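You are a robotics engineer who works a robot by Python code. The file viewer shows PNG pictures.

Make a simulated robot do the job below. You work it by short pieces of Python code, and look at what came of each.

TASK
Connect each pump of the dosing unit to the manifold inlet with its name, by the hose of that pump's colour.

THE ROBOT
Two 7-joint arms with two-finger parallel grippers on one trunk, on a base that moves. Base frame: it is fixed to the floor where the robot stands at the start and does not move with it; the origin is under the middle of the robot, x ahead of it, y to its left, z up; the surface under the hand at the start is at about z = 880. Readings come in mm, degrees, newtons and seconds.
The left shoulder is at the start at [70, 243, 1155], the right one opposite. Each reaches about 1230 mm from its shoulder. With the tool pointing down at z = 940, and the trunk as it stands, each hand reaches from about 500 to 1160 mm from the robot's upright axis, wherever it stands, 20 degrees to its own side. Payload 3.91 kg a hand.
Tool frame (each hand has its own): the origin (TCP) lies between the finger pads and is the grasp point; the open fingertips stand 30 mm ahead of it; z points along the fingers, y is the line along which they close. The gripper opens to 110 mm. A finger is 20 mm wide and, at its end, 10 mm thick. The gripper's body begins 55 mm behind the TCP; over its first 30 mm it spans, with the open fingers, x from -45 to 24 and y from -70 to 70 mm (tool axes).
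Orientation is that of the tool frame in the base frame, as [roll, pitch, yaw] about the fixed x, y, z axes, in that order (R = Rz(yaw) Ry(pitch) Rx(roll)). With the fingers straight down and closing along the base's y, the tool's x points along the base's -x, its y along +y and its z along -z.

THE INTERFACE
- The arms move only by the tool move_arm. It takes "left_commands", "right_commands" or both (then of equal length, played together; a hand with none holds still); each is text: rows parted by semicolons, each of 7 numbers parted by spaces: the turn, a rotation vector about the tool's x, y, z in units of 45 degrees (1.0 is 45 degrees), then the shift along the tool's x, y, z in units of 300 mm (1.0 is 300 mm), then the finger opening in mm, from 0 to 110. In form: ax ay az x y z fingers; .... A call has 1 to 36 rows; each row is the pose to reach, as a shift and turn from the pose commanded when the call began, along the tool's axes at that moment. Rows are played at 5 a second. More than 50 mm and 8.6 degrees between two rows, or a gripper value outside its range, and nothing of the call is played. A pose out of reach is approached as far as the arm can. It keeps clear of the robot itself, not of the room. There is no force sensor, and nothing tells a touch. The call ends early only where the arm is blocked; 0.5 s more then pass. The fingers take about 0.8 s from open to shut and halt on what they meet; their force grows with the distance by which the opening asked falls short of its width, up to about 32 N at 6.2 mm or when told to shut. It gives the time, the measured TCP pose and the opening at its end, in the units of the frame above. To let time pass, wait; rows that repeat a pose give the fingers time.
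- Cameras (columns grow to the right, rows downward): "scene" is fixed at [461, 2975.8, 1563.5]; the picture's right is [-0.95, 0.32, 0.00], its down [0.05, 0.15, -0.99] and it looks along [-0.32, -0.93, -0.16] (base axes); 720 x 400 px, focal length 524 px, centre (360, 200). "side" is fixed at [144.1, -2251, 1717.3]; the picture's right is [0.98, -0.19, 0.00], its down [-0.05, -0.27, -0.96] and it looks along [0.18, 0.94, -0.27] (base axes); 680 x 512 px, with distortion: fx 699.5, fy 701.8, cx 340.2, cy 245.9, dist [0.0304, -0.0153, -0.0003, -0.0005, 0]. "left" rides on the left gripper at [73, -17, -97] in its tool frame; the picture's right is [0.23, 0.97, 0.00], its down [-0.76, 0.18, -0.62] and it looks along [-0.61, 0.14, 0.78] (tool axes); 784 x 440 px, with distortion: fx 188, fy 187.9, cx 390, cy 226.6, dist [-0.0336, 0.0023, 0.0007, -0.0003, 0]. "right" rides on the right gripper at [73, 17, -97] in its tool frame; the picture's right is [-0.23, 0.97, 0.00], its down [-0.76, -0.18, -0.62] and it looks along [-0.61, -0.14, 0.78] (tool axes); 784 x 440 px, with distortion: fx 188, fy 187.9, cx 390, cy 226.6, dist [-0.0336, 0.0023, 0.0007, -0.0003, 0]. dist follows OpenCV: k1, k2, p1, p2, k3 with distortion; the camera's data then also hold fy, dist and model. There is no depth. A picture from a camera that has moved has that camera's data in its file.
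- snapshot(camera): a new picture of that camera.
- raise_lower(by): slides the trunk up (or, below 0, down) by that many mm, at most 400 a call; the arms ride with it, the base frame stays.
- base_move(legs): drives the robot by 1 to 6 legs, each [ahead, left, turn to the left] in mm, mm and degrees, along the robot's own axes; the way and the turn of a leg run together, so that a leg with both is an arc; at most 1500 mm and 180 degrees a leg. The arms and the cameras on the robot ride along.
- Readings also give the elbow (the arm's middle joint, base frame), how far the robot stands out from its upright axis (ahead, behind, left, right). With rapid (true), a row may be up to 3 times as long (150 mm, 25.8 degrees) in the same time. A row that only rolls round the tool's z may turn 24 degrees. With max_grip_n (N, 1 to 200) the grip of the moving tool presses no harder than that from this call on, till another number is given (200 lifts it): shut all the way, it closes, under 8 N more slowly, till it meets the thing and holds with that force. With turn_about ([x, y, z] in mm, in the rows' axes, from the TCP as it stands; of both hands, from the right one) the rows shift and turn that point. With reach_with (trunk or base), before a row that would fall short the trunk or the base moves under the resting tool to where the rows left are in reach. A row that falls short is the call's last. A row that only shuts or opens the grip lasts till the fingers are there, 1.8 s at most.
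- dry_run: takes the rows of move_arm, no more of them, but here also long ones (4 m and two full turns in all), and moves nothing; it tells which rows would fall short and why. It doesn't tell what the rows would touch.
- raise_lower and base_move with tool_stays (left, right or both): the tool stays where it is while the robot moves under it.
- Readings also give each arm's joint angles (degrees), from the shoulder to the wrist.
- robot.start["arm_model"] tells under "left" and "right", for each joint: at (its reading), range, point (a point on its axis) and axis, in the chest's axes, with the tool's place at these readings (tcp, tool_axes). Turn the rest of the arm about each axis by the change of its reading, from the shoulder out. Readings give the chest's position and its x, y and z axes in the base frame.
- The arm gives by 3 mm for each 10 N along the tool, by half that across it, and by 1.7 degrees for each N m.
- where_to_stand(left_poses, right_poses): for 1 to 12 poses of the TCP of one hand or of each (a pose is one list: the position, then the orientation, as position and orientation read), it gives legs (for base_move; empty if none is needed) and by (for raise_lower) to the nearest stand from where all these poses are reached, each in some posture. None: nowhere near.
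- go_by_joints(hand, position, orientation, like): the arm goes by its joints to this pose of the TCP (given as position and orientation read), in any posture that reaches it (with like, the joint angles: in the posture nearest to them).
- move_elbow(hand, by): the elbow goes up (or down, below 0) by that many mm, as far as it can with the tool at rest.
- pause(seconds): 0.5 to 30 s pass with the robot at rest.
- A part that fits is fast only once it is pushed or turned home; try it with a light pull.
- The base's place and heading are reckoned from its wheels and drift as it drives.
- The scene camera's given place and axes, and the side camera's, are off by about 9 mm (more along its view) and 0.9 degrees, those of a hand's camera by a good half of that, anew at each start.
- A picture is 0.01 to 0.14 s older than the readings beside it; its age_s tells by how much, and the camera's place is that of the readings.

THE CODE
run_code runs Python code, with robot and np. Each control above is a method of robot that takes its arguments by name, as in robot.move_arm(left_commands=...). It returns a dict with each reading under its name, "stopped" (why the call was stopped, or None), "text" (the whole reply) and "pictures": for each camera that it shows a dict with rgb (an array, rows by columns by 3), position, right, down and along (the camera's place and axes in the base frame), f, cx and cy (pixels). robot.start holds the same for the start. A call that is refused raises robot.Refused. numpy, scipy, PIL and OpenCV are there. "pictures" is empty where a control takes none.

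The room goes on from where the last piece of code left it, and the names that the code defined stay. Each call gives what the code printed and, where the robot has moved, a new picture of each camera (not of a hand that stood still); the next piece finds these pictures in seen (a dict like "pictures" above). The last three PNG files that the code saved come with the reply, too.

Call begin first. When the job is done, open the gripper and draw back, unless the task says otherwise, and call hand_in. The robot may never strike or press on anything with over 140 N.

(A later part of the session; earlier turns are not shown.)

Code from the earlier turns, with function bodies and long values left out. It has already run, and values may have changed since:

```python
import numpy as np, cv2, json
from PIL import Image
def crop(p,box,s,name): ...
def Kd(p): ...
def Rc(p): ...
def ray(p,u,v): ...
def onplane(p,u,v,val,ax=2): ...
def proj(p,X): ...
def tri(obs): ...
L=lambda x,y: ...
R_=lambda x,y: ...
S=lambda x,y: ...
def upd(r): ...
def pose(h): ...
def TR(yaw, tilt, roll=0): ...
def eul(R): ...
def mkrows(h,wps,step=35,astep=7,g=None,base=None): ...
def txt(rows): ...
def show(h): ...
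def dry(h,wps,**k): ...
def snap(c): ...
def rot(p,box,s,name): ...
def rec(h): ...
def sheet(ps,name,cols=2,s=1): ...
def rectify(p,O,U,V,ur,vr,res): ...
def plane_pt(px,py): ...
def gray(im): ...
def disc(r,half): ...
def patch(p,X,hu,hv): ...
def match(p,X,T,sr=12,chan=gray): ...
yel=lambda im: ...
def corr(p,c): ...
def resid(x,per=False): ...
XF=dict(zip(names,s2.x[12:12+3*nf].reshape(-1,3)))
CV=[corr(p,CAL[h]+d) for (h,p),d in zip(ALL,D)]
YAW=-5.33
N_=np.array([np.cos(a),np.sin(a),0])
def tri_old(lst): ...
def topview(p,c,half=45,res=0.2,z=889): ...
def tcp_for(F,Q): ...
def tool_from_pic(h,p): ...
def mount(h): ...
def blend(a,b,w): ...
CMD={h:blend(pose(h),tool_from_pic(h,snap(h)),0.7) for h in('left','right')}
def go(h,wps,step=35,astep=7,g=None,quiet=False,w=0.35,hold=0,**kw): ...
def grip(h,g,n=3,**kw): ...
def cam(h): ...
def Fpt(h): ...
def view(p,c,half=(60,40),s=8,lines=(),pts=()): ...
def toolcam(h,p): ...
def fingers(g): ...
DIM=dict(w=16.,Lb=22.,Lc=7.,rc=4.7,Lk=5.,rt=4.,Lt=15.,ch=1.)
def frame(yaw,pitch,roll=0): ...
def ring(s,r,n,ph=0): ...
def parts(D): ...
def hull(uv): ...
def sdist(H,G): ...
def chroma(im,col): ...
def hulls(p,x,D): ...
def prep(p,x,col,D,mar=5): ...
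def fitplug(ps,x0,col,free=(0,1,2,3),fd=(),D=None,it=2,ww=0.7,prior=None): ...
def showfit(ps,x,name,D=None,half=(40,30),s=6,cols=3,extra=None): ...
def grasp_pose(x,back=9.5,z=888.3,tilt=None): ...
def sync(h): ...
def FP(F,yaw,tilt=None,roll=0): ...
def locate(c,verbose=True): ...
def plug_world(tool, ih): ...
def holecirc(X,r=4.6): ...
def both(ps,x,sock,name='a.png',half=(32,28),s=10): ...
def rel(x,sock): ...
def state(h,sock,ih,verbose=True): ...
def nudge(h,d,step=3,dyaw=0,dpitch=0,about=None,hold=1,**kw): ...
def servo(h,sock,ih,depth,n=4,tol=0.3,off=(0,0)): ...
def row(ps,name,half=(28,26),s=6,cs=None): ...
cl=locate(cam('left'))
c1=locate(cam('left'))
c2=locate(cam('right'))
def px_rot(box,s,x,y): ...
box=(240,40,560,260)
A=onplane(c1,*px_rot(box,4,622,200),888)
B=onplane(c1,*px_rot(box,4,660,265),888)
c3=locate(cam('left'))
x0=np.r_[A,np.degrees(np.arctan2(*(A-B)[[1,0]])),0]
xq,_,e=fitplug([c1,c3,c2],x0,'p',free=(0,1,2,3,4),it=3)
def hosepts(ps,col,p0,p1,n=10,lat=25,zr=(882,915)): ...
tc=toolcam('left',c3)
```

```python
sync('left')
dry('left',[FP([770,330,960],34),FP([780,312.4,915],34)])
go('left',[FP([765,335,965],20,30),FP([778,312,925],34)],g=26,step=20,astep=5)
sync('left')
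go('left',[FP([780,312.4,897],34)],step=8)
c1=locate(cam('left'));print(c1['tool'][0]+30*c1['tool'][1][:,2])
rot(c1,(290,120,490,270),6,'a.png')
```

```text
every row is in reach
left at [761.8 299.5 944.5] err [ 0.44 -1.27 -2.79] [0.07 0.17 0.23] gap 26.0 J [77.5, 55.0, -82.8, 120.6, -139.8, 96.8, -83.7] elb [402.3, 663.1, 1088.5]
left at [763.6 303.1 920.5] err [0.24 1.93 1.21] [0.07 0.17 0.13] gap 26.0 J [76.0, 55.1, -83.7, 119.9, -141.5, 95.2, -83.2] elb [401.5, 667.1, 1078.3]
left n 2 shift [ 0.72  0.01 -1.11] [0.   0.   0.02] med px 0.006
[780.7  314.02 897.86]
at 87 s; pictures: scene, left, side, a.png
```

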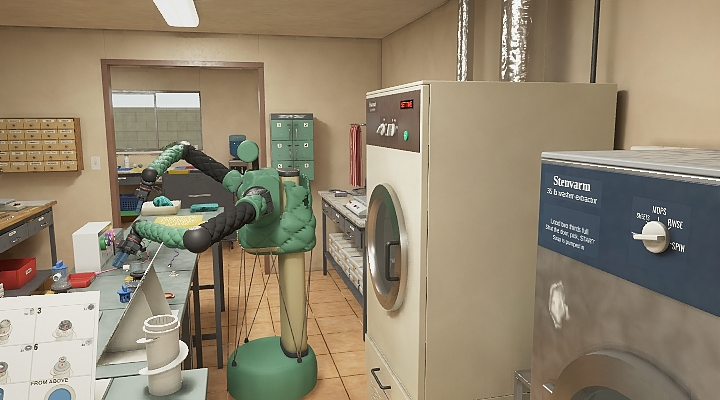

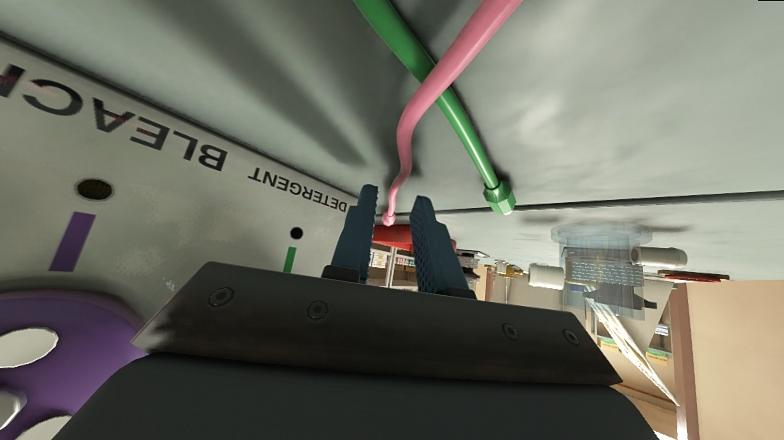

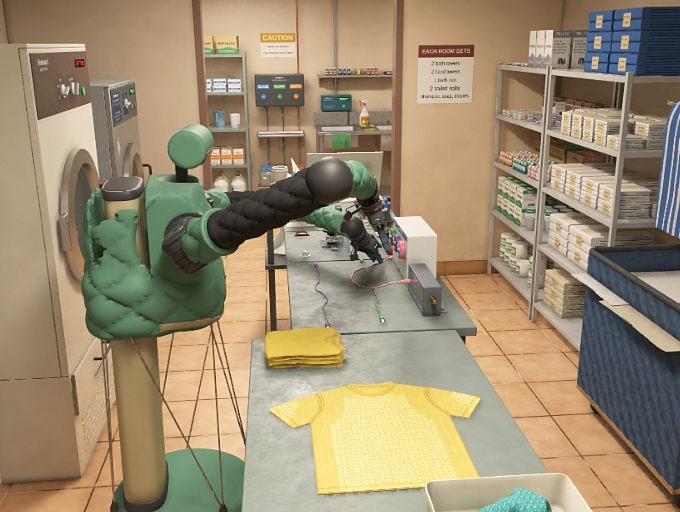

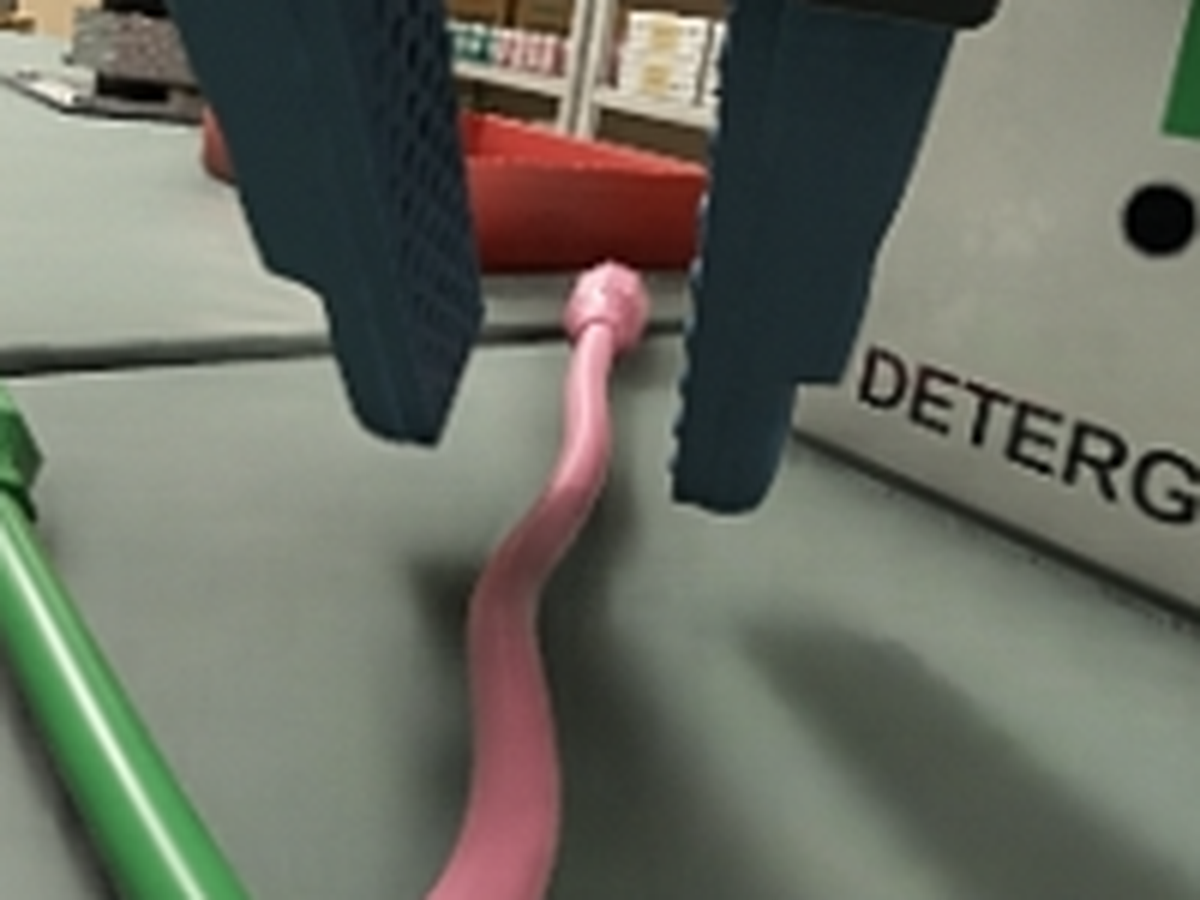

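```python
sync('left')
go('left',[FP([780,312.4,889],34)],step=4)
grip('left',0,n=5,max_grip_n=12)
go('left',[FP([775,310,899],34),FP([692,267,899],34)],step=10)
c1=locate(cam('left'))
rot(c1,(290,120,490,270),6,'a.png')
```

```text
left at [763.1 301.2 910.9] err [-0.26  0.03 -0.39] [0.07 0.17 0.23] gap 26.0 J [75.4, 54.8, -84.1, 119.6, -142.3, 94.9, -82.7] elb [400.6, 664.6, 1072.9]
left gap 5.3 None
left at [676.6 256.4 920.4] err [ 1.24  0.63 -0.89] [0.  0.  0.2] gap 5.3 J [74.4, 54.3, -84.2, 130.7, -142.3, 103.7, -75.2] elb [405.6, 659.8, 1066.7]
left n 7 shift [-0.15  0.26 -0.89] [ 0.02  0.02 -0.  ] med px 0.031
at 94 s; pictures: scene, left, side, a.png
```

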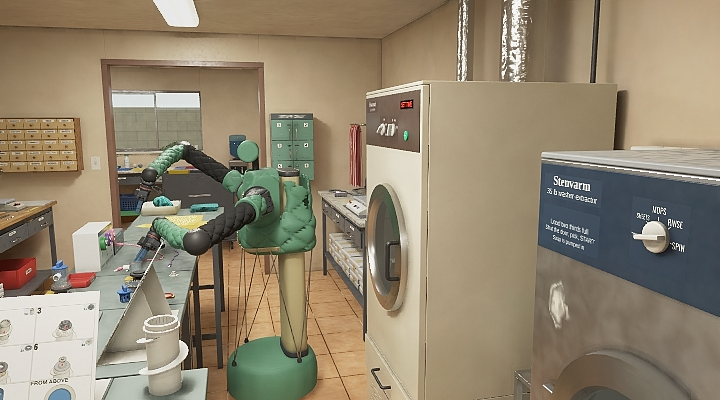

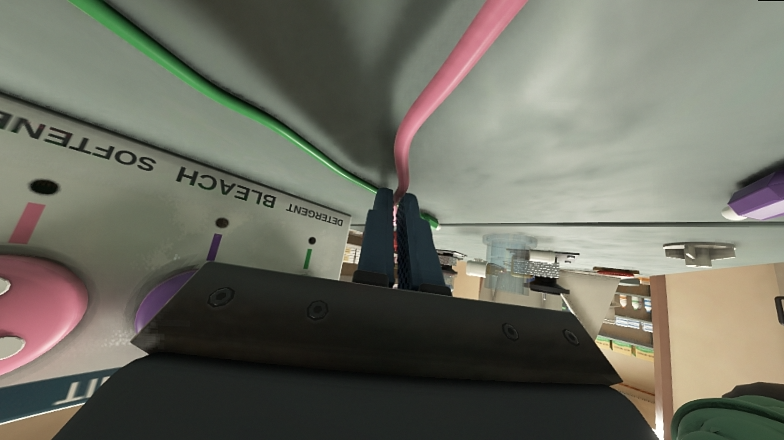

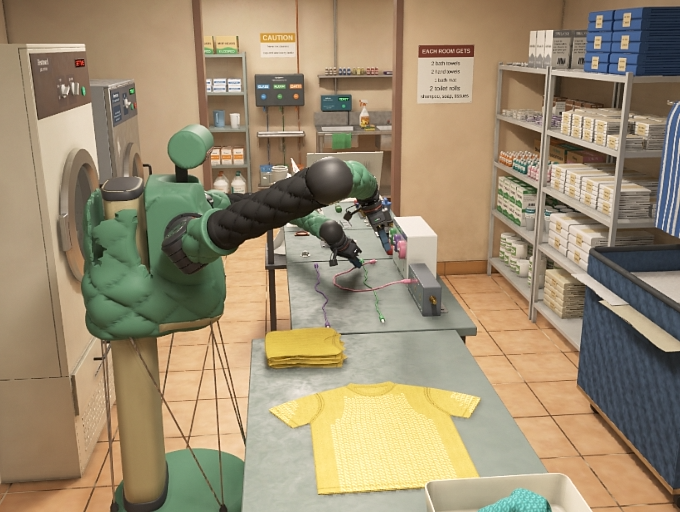

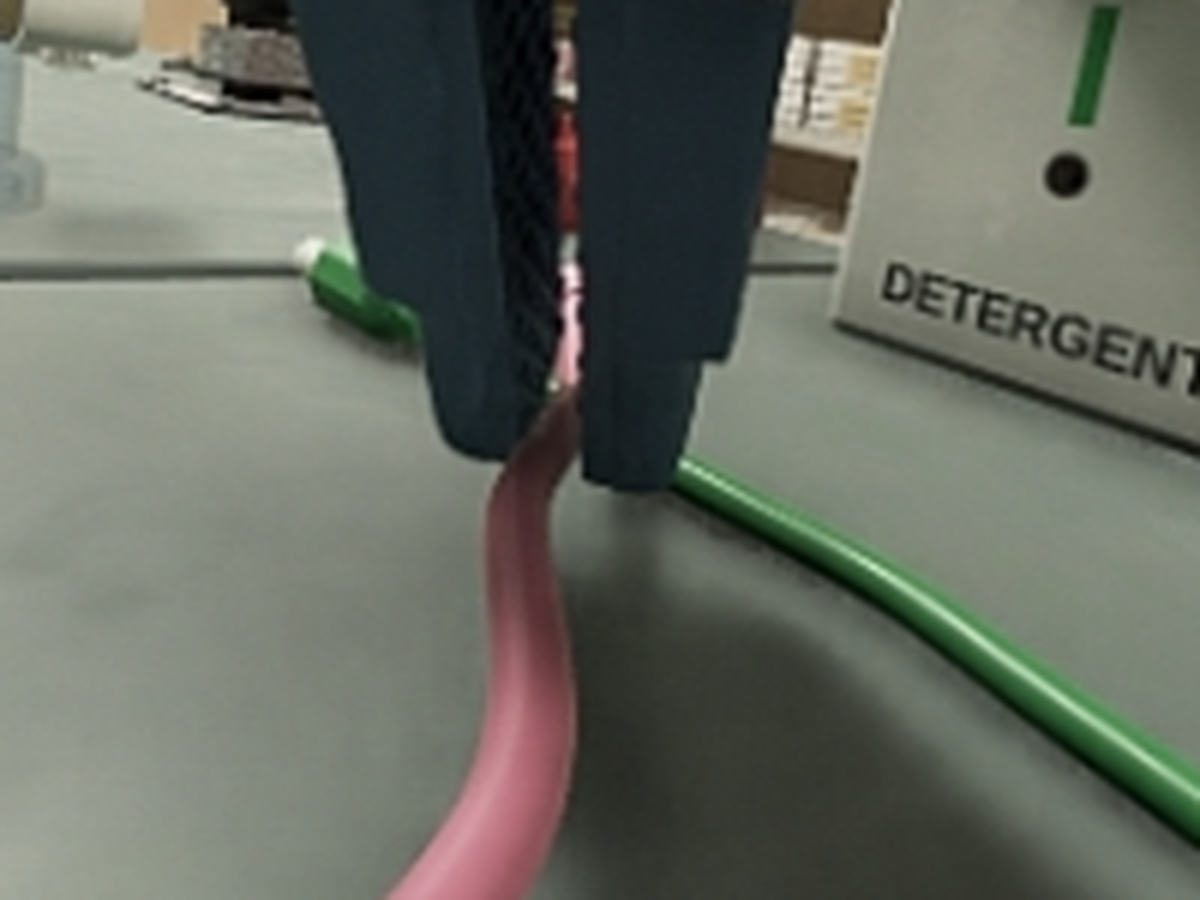

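```python
go('left',[FP([692,267,894.5],34)],step=3)
grip('left',24,n=4,max_grip_n=200)
go('left',[FP([692,267,930],34),FP([760,320,960],34,15)],step=15,g=24)
c1=locate(cam('left'))
go('left',[FP([755,370,960],-35,15)],g=40)
c3=locate(cam('left'))
rot(c1,(240,40,560,260),4,'a.png')
```

```text
left at [673.5 256.4 914.9] err [-1.86  0.63 -1.89] [-0.  -0.  -0.3] gap 5.3 J [74.1, 54.3, -84.5, 130.8, -142.8, 103.2, -75.4] elb [405.3, 661.8, 1068.9]
left gap 24.3 None
left at [754.3 314.8 988.9] err [ 0.74 -0.86 -0.08] [ 0.01 -0.36  0.05] gap 24.3 J [78.4, 56.5, -73.1, 113.5, -109.0, 98.2, -92.5] elb [395.4, 672.1, 1101.0]
left n 6 shift [-0.02  0.39 -0.57] [ 0.   -0.04  0.03] med px 0.037
left at [749.1 373.4 989.2] err [ 0.46 -1.05  0.22] [ 0.04 -0.27 -0.15] gap 40.4 J [76.8, 65.8, -71.5, 111.5, -95.7, 82.8, -170.5] elb [318.1, 718.5, 1113.2]
left n 5 shift [-1.02 -0.07 -0.29] [ 0.03 -0.04  0.03] med px 0.019
at 101 s; pictures: scene, left, side, a.png
```

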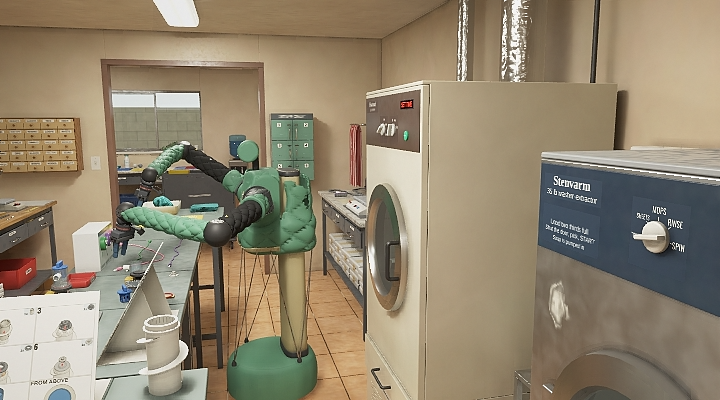

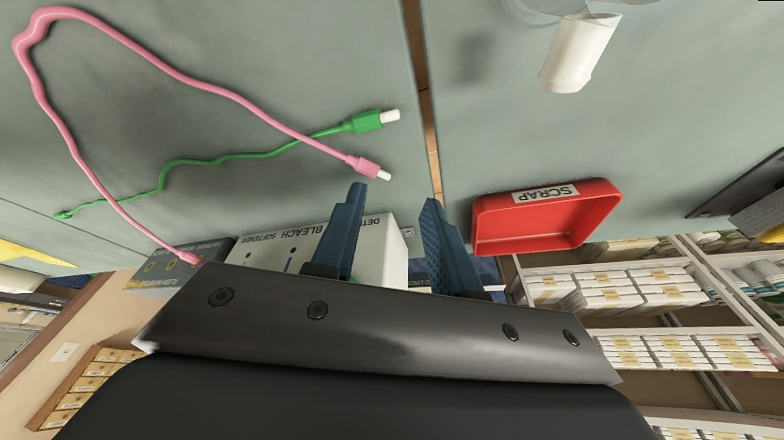

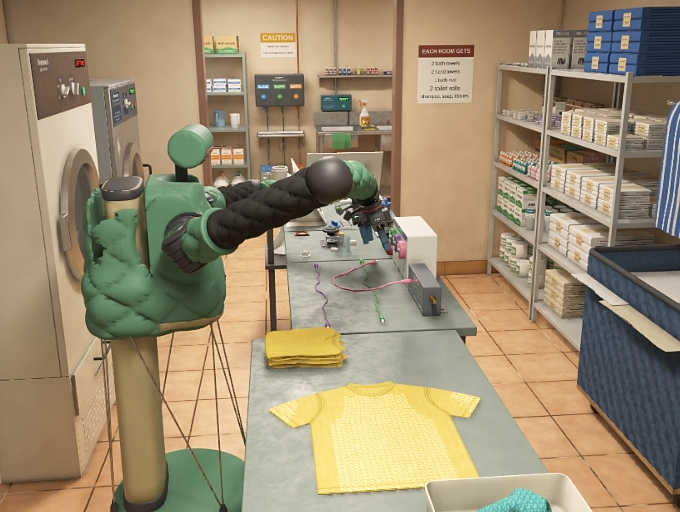

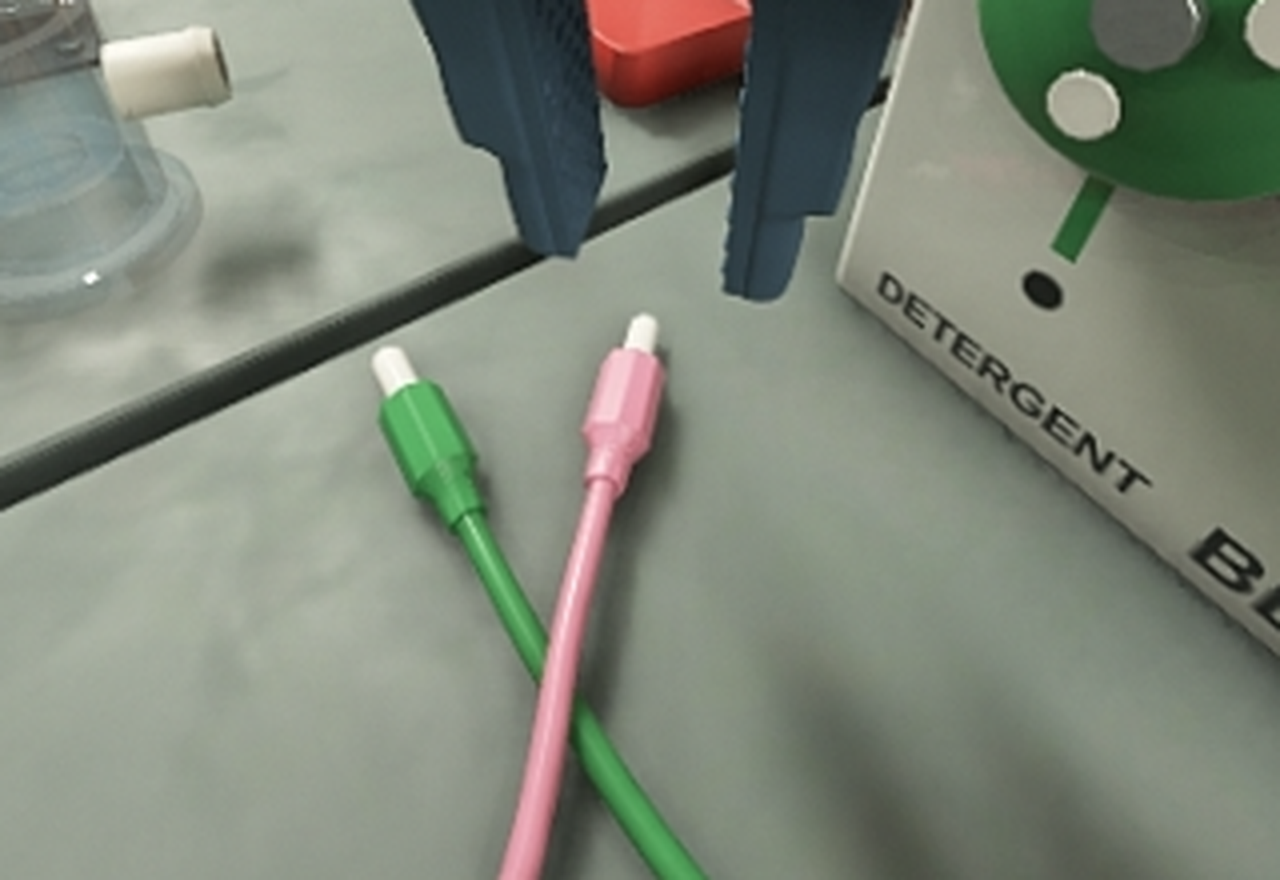

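```python
def guess(c,box,s,sh,rear):
    A=onplane(c,*px_rot(box,s,*sh),888.5);B=onplane(c,*px_rot(box,s,*rear),888.5)
    return np.r_[A,np.degrees(np.arctan2(*(A-B)[[1,0]])),0,0]
x0=guess(c1,(240,40,560,260),4,(637,365),(603,478));print(x0)
xq,_,e=fitplug([c1,c3],x0,'p',free=(0,1,2,3,4),it=3);print(xq,e)
showfit([c1,c3],xq,'a.png',half=(32,32),s=9)
p,Q=grasp_pose(xq,back=10.5)
sync('left')
go('left',[(p+[0,0,55],Q),(p+[0,0,20],Q,12)],g=32)
c4=locate(cam('left'));showfit([c4],xq,'b.png',half=(70,50),s=8)
```

```text
[774.26 338.   888.5   35.09   0.     0.  ]
[773.19 337.7  888.72  37.41  -4.38   0.  ] 0.1538027859884607
left at [749.3 320.1 929.6] err [ 0.4   0.97 -0.99] [0.3  0.1  0.06] gap 32.4 J [70.7, 56.2, -76.9, 121.4, -142.9, 99.7, -83.6] elb [384.5, 675.5, 1057.8]
few features 1
at 104 s; pictures: scene, left, side, a.png, b.png
```

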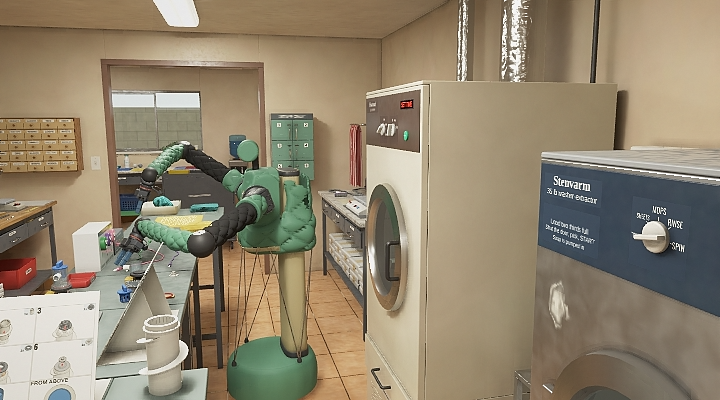

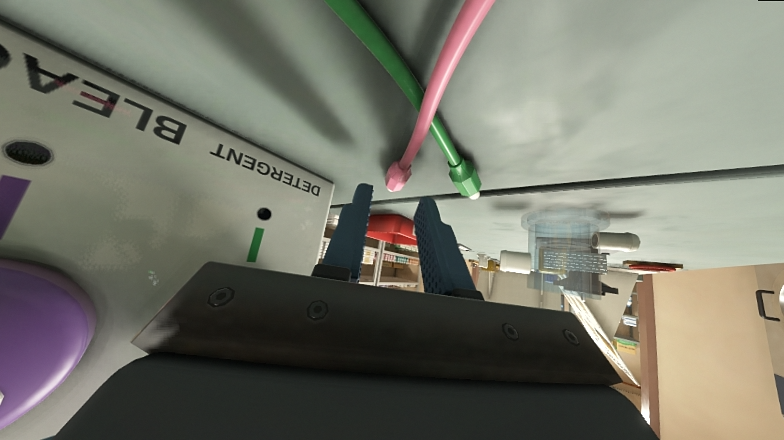

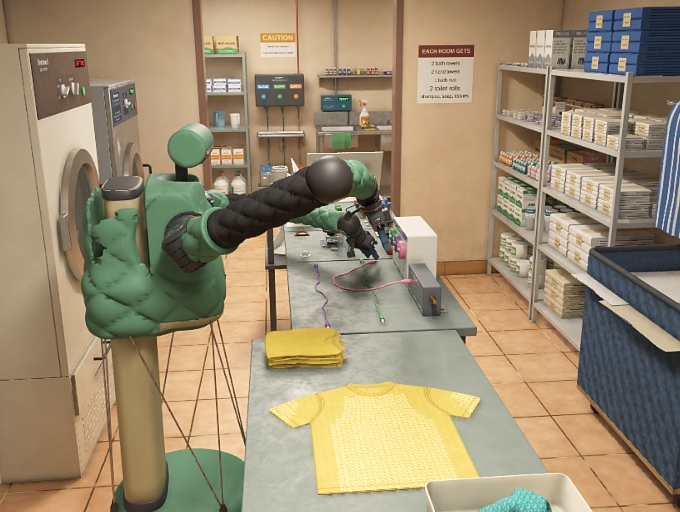

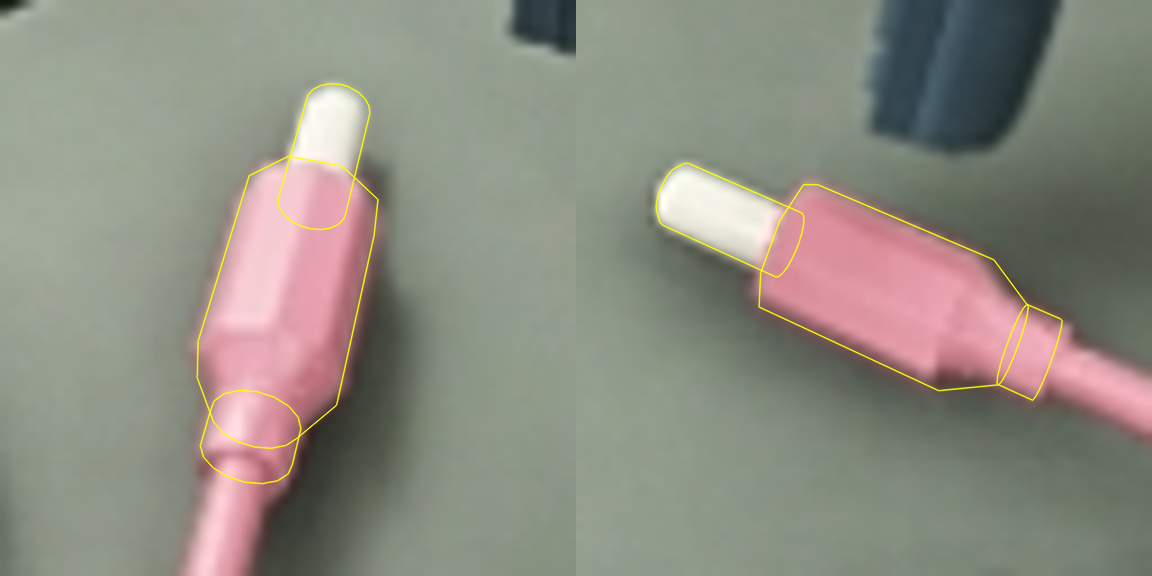

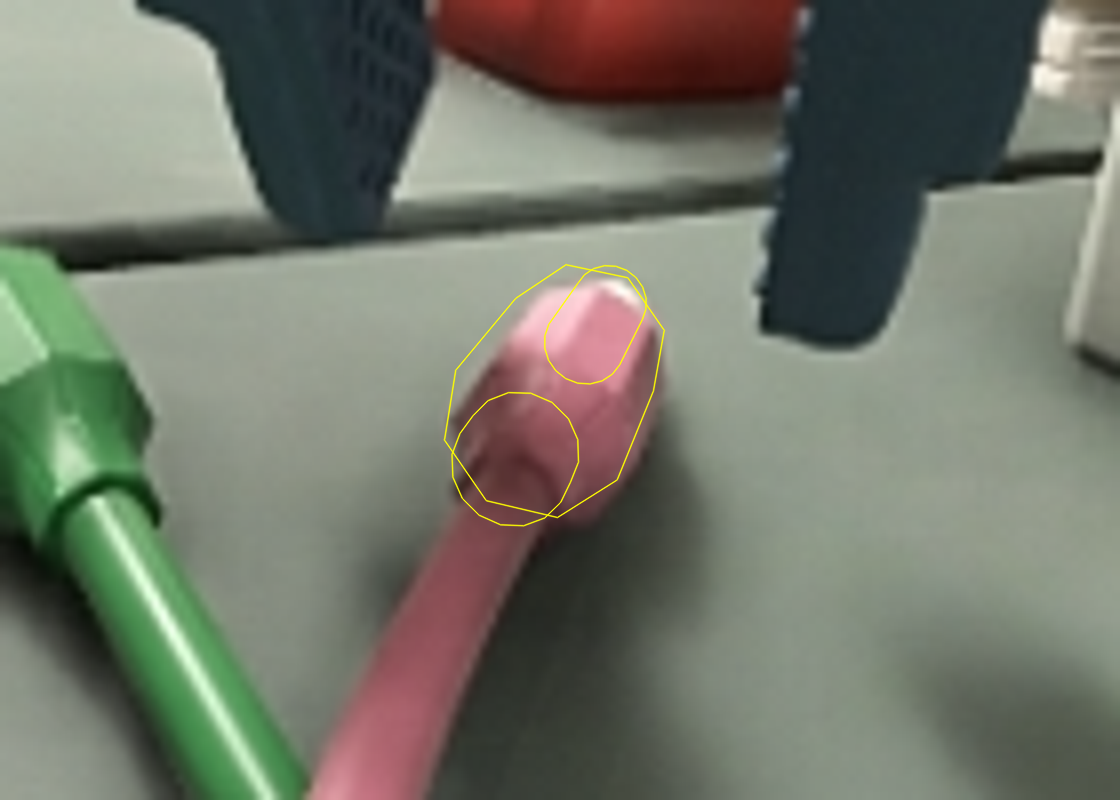

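```python
p,Q=grasp_pose(xq,back=10.5,z=888.6,tilt=40)
sync('left');go('left',[(p+[0,0,6],Q,6)])
sync('left');go('left',[(p,Q,3)])
grip('left',0,n=2)
g1=cam('left');print('F',g1['tool'][0]+30*g1['tool'][1][:,2])
go('left',[(CMD['left'][0]+[-5,-4,40],None,10)])
g2=cam('left')
Image.fromarray(np.hstack([view(g1,(393,200),(45,45),7),view(g2,(393,200),(45,45),7)])).save('a.png')
```

```text
left at [747.5 321.2 917.7] err [-2.03  1.59  0.12] [ 0.   -0.    0.09] gap 32.4 J [69.8, 56.5, -76.7, 120.9, -141.5, 98.4, -83.5] elb [382.7, 675.6, 1056.1]
left at [749.2 318.1 911.3] err [-0.33 -1.51 -0.28] [-0.06  0.08  0.19] gap 32.4 J [69.5, 56.1, -77.0, 120.7, -142.0, 98.2, -83.2] elb [384.2, 673.7, 1050.3]
left gap 14.3 None
F [763.71 328.98 888.66]
left at [745.  315.3 951.6] err [0.59 0.22 0.12] [-0.22  0.04 -0.1 ] gap 14.3 J [71.8, 56.3, -75.3, 121.9, -139.1, 100.7, -84.2] elb [386.2, 671.6, 1067.7]
at 108 s; pictures: scene, left, side, a.png
```

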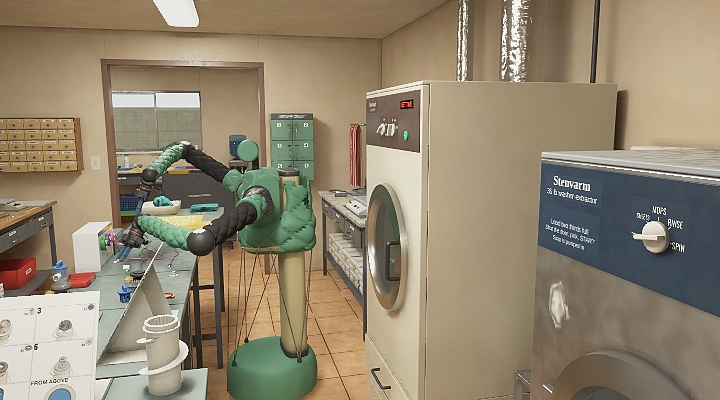

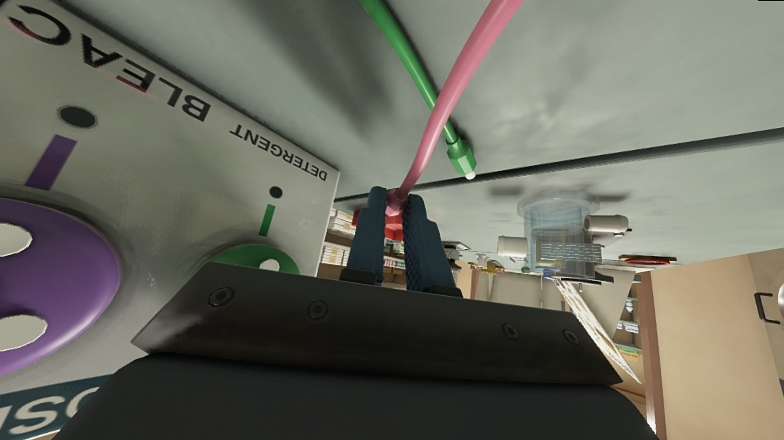

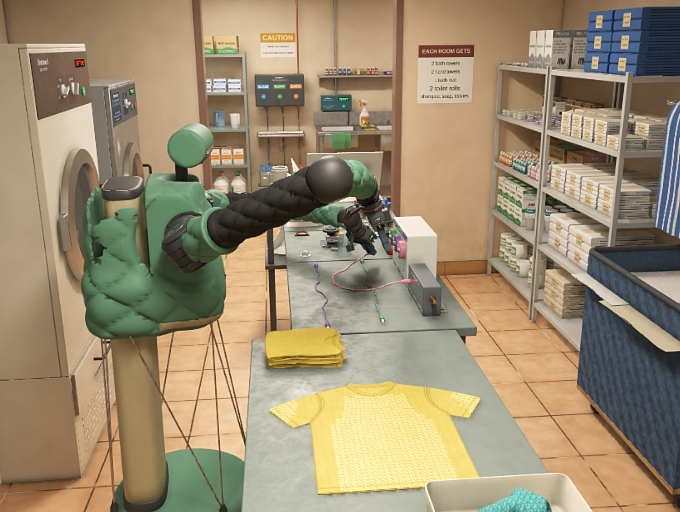

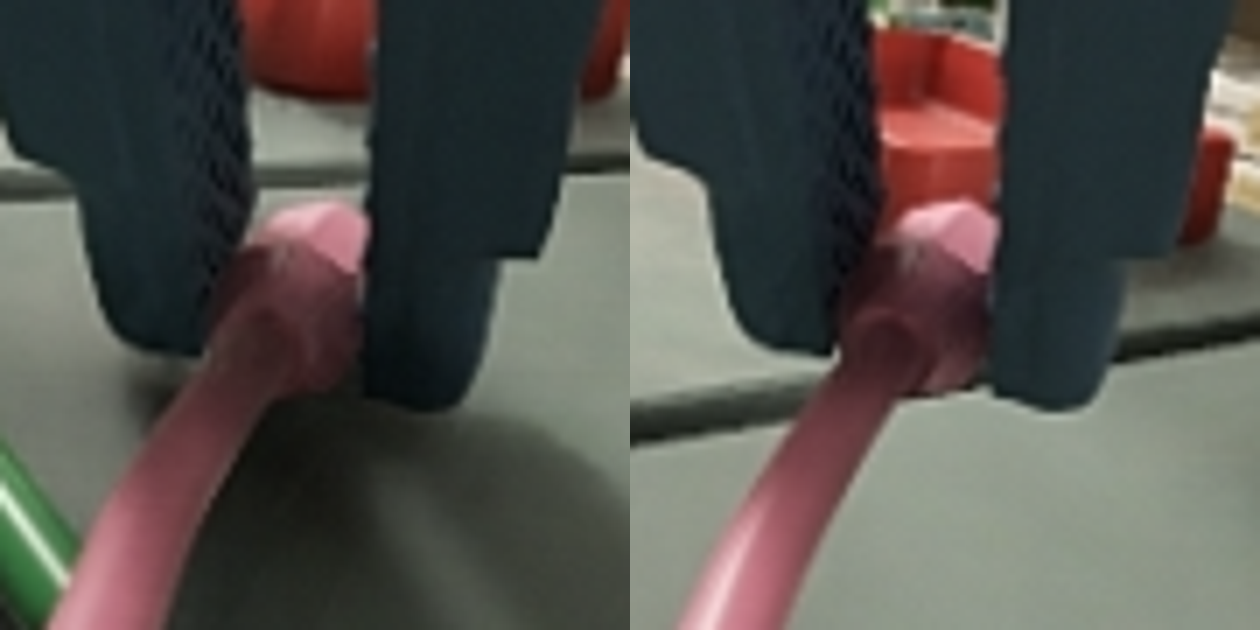

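```python
go('left',[FP([750,290,945],20,44),FP([755,170,945],0,44),FP(XF['Dp']-48*N_,YAW,44.4)],step=15,astep=5)
sync('right')
go('right',[FP([735,-80,1020],15),FP([750,-62,965],15)],g=0)
cl=locate(cam('left'));cr=locate(cam('right'))
ih=[11.5,0,0,0,-2.4]
x=plug_world(cl['tool'],ih);rel(x,'Dp');both([cl,cr],x,'Dp')
```

```text
left at [751.4  99.9 951.2] err [ 0.35  0.95 -0.26] [ 0.    0.   -0.07] gap 14.3 J [73.3, 43.8, -79.0, 123.5, -143.4, 82.2, -106.6] elb [469.1, 588.3, 1051.2]
right at [733.3 -66.3 985.2] err [ 2.69  0.9  -2.09] [ 0.09  0.23 -0.07] gap 0.0 J [113.4, 37.9, -120.3, 124.7, -129.7, 57.1, -91.6] elb [484.8, -546.3, 1320.6]
left n 13 shift [-0.06 -0.36 -0.47] [ 0.04 -0.09  0.08] med px 0.032
right n 12 shift [ 0.95 -0.8   0.22] [-0.04 -0.12  0.05] med px 0.016
shoulder(in,left,up) [-37.21   0.82   1.23] tip [-20.71   0.81   1.25] dyaw -0.0 pitch 0.1
at 114 s; pictures: scene, right, left, side, a.png
```

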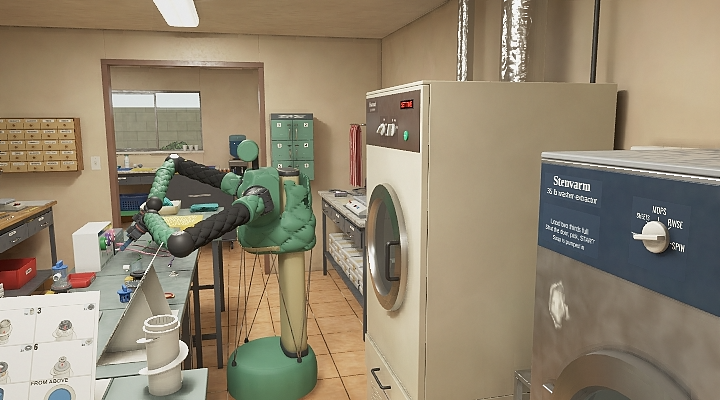

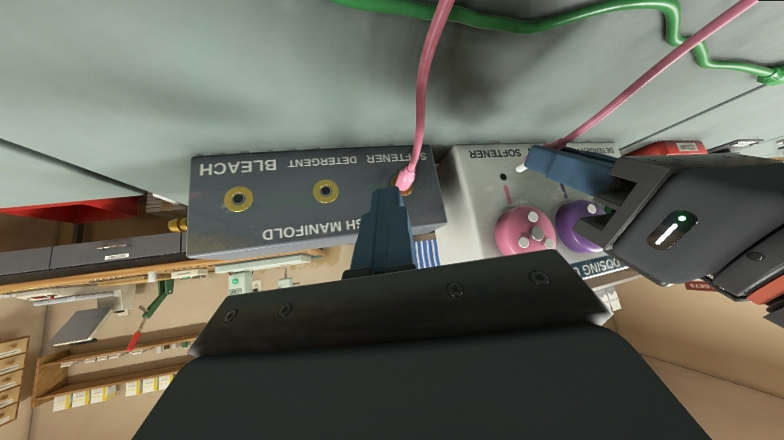

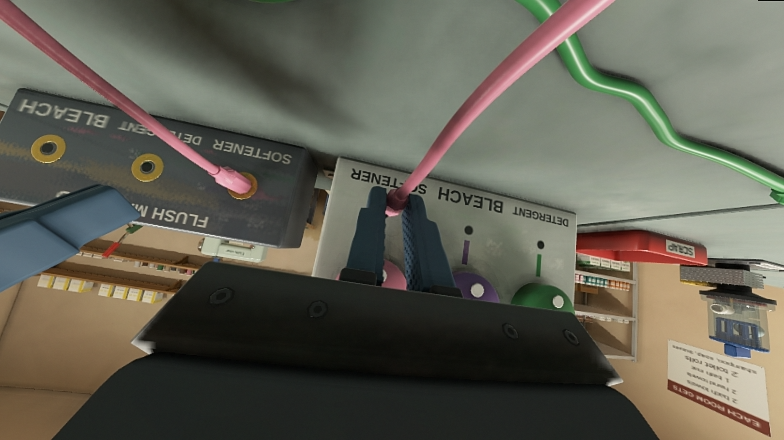

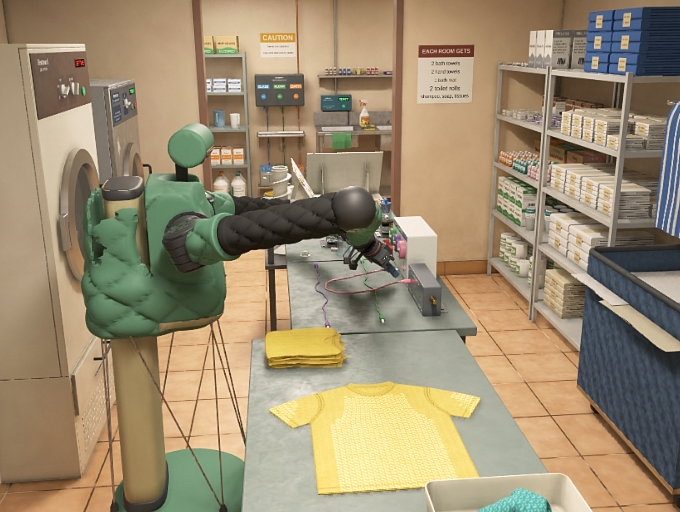

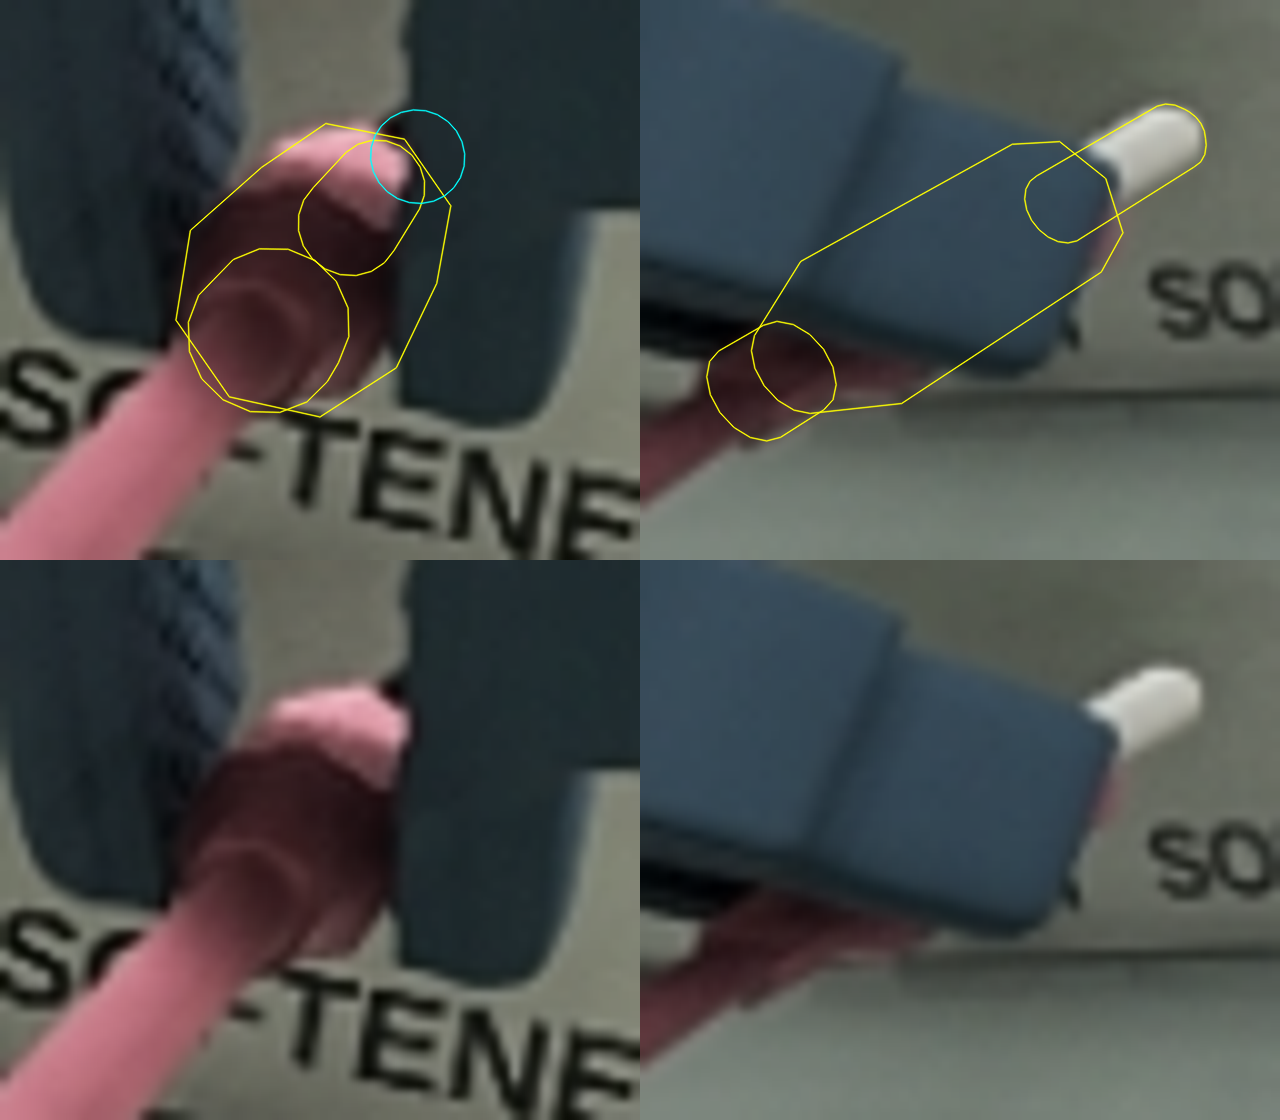

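```python
ih=[11.4,0.7,0,0,-2.4]
cl,x,T=servo('left','Dp',ih,-3.0,tol=0.45)
cr=locate(cam('right'));both([cl,cr],x,'Dp','b.png')
nudge('left',[7.5,-T[1],-T[2]],step=2);tot=T[0]+7.5;print('cmd',tot)
cl,x,T=state('left','Dp',ih)
cr=locate(cam('right'));both([cl,cr],x,'Dp')
```

```text
tip(in,left,up) [-20.81   1.51   1.24] dyaw -0.01 pitch 0.06 gap 14.3
tip(in,left,up) [-2.36  0.12 -0.63] dyaw -0.01 pitch 0.03 gap 13.8
tip(in,left,up) [-3.63  0.13 -0.33] dyaw -0.02 pitch 0.03 gap 13.8
right n 12 shift [-0.25 -0.83 -0.56] [0.   0.02 0.11] med px 0.023
cmd 3.8736123769627473
tip(in,left,up) [3.5  0.23 0.11] dyaw -0.01 pitch -0.01 gap 13.8
right n 12 shift [-0.24 -0.78 -0.48] [0.01 0.02 0.11] med px 0.023
at 117 s; pictures: scene, left, side, b.png, a.png
```

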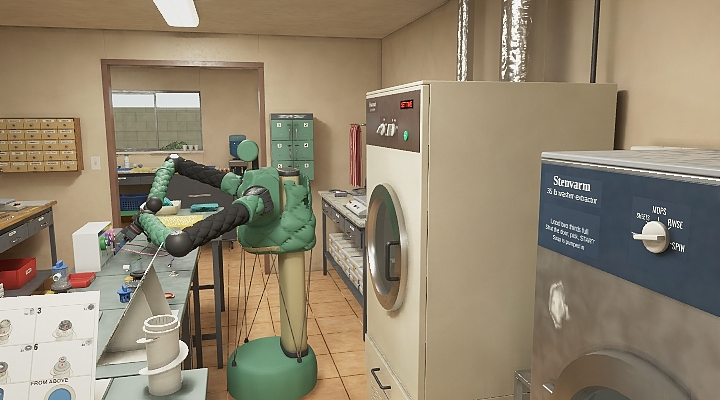

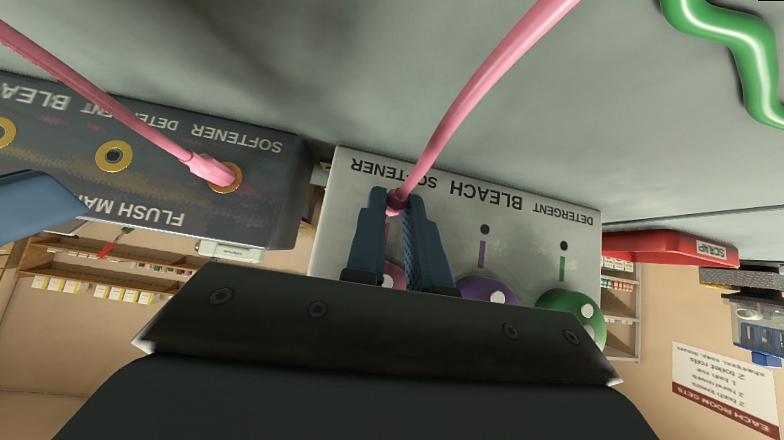

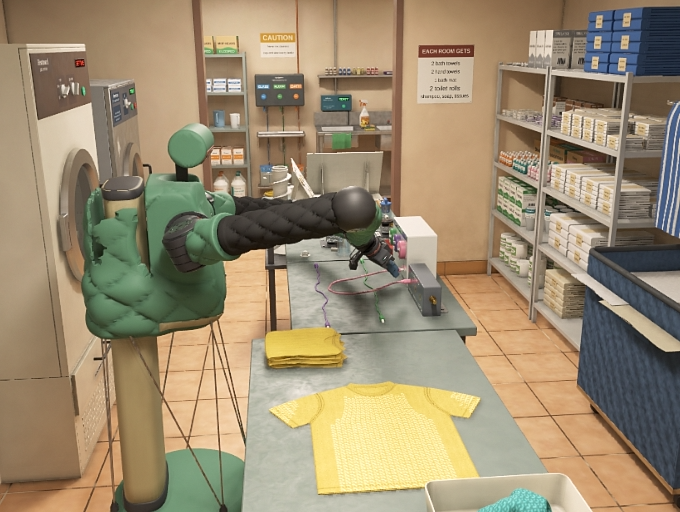

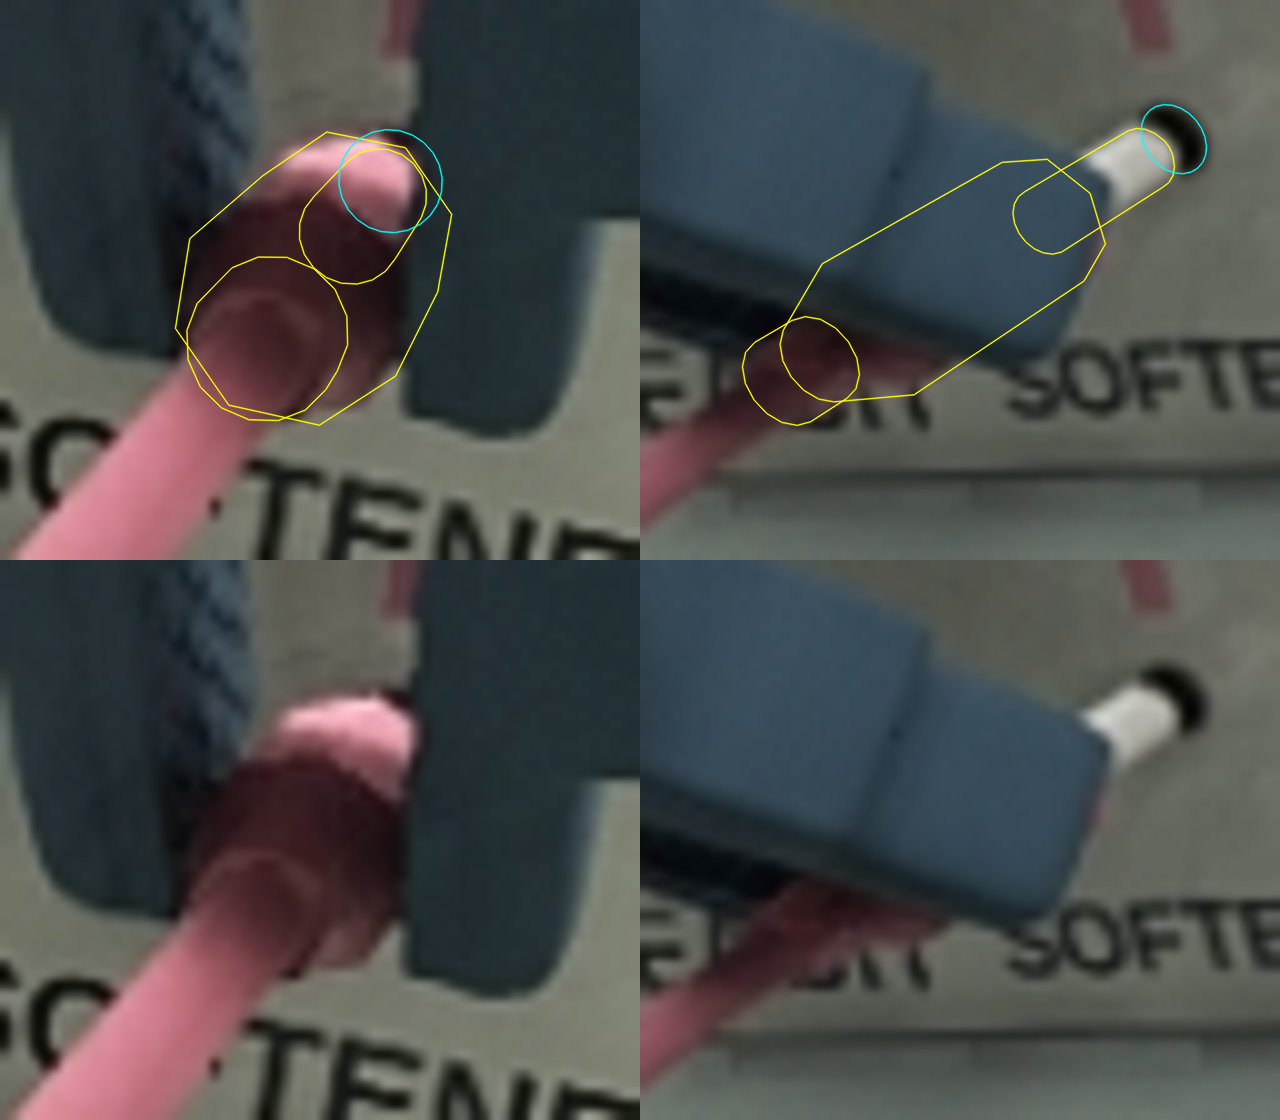

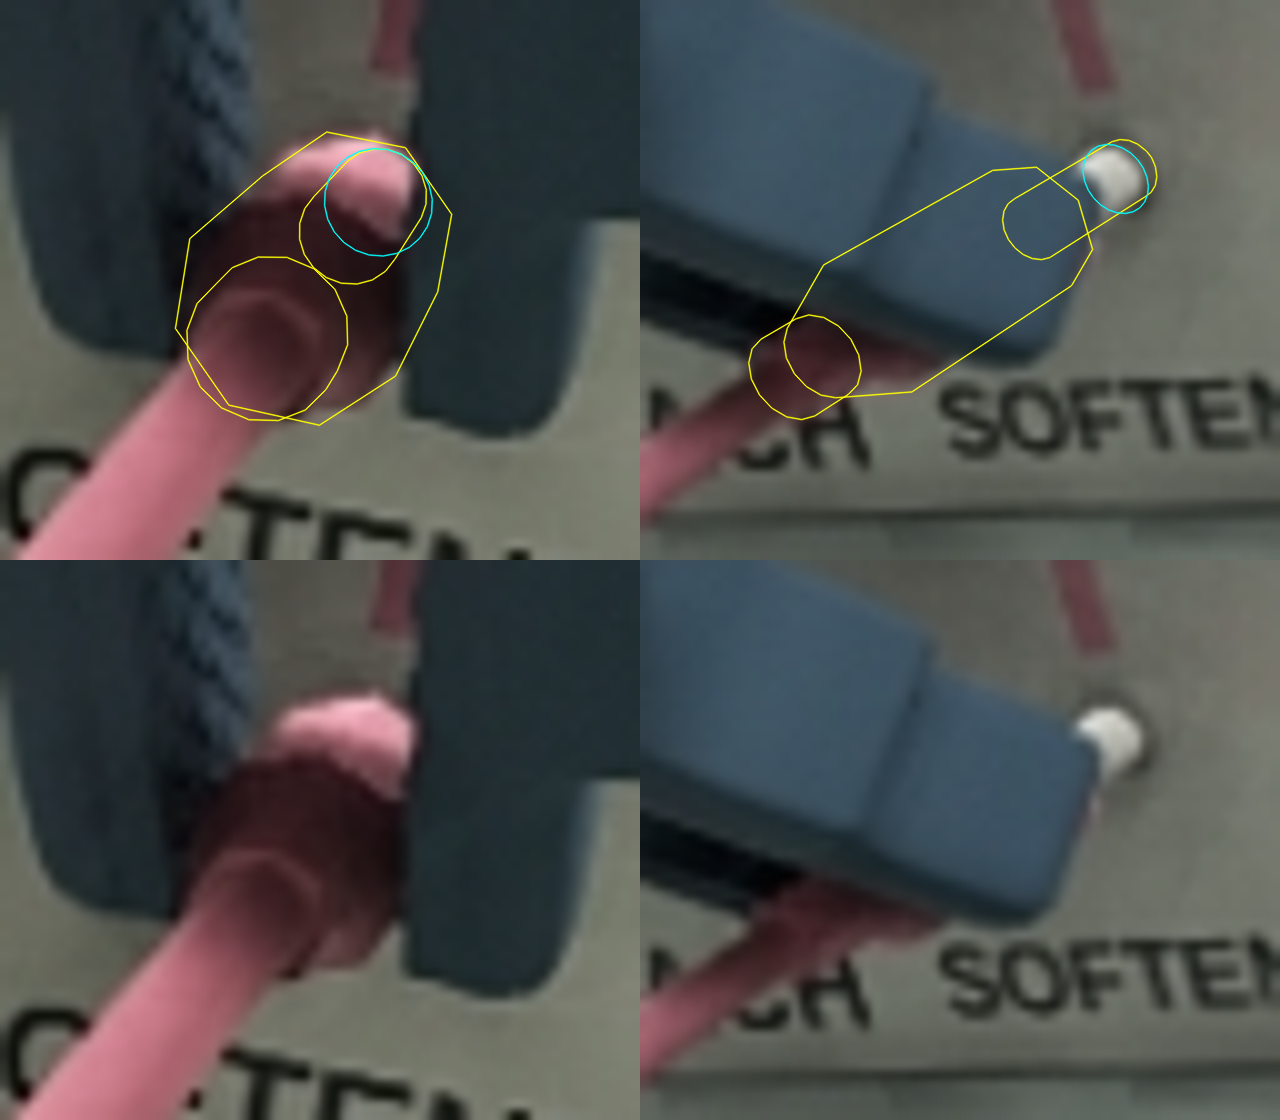

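```python
def push(h,sock,ih,tot,steps=(4,4,3,3,3,2,2),maxlag=8.5):
    ps=[];prev=-99
    for d in steps:
        nudge(h,[d,0,0],step=1.5);tot+=d;print('cmd depth %.1f'%tot,end=' ')
        c,x,T=state(h,sock,ih);ps.append(c)
        if tot-T[0]>maxlag or (T[0]>15 and T[0]-prev<0.35): break
        prev=T[0]
    return tot,c,x,T,ps
tot,cl,x,T,ps=push('left','Dp',ih,tot)
cr=locate(cam('right'));both([cl,cr],x,'Dp');row(ps,'b.png',s=4,cs=[(393,200)]*9)
```

```text
cmd depth 7.9 tip(in,left,up) [7.16 0.15 0.14] dyaw 0.17 pitch -0.20 gap 13.8
cmd depth 11.9 tip(in,left,up) [9.98 0.15 0.16] dyaw 0.18 pitch -0.30 gap 13.8
cmd depth 14.9 tip(in,left,up) [11.54  0.18  0.16] dyaw 0.11 pitch -0.45 gap 13.8
cmd depth 17.9 tip(in,left,up) [14.47  0.15  0.12] dyaw 0.16 pitch -0.38 gap 13.8
cmd depth 20.9 tip(in,left,up) [16.05  0.18  0.11] dyaw 0.08 pitch -0.65 gap 13.8
cmd depth 22.9 tip(in,left,up) [16.07  0.18  0.04] dyaw 0.14 pitch -0.89 gap 13.8
right n 14 shift [-0.46 -0.18 -0.47] [ 0.05 -0.02 -0.01] med px 0.021
at 123 s; pictures: scene, left, side, a.png, b.png
```

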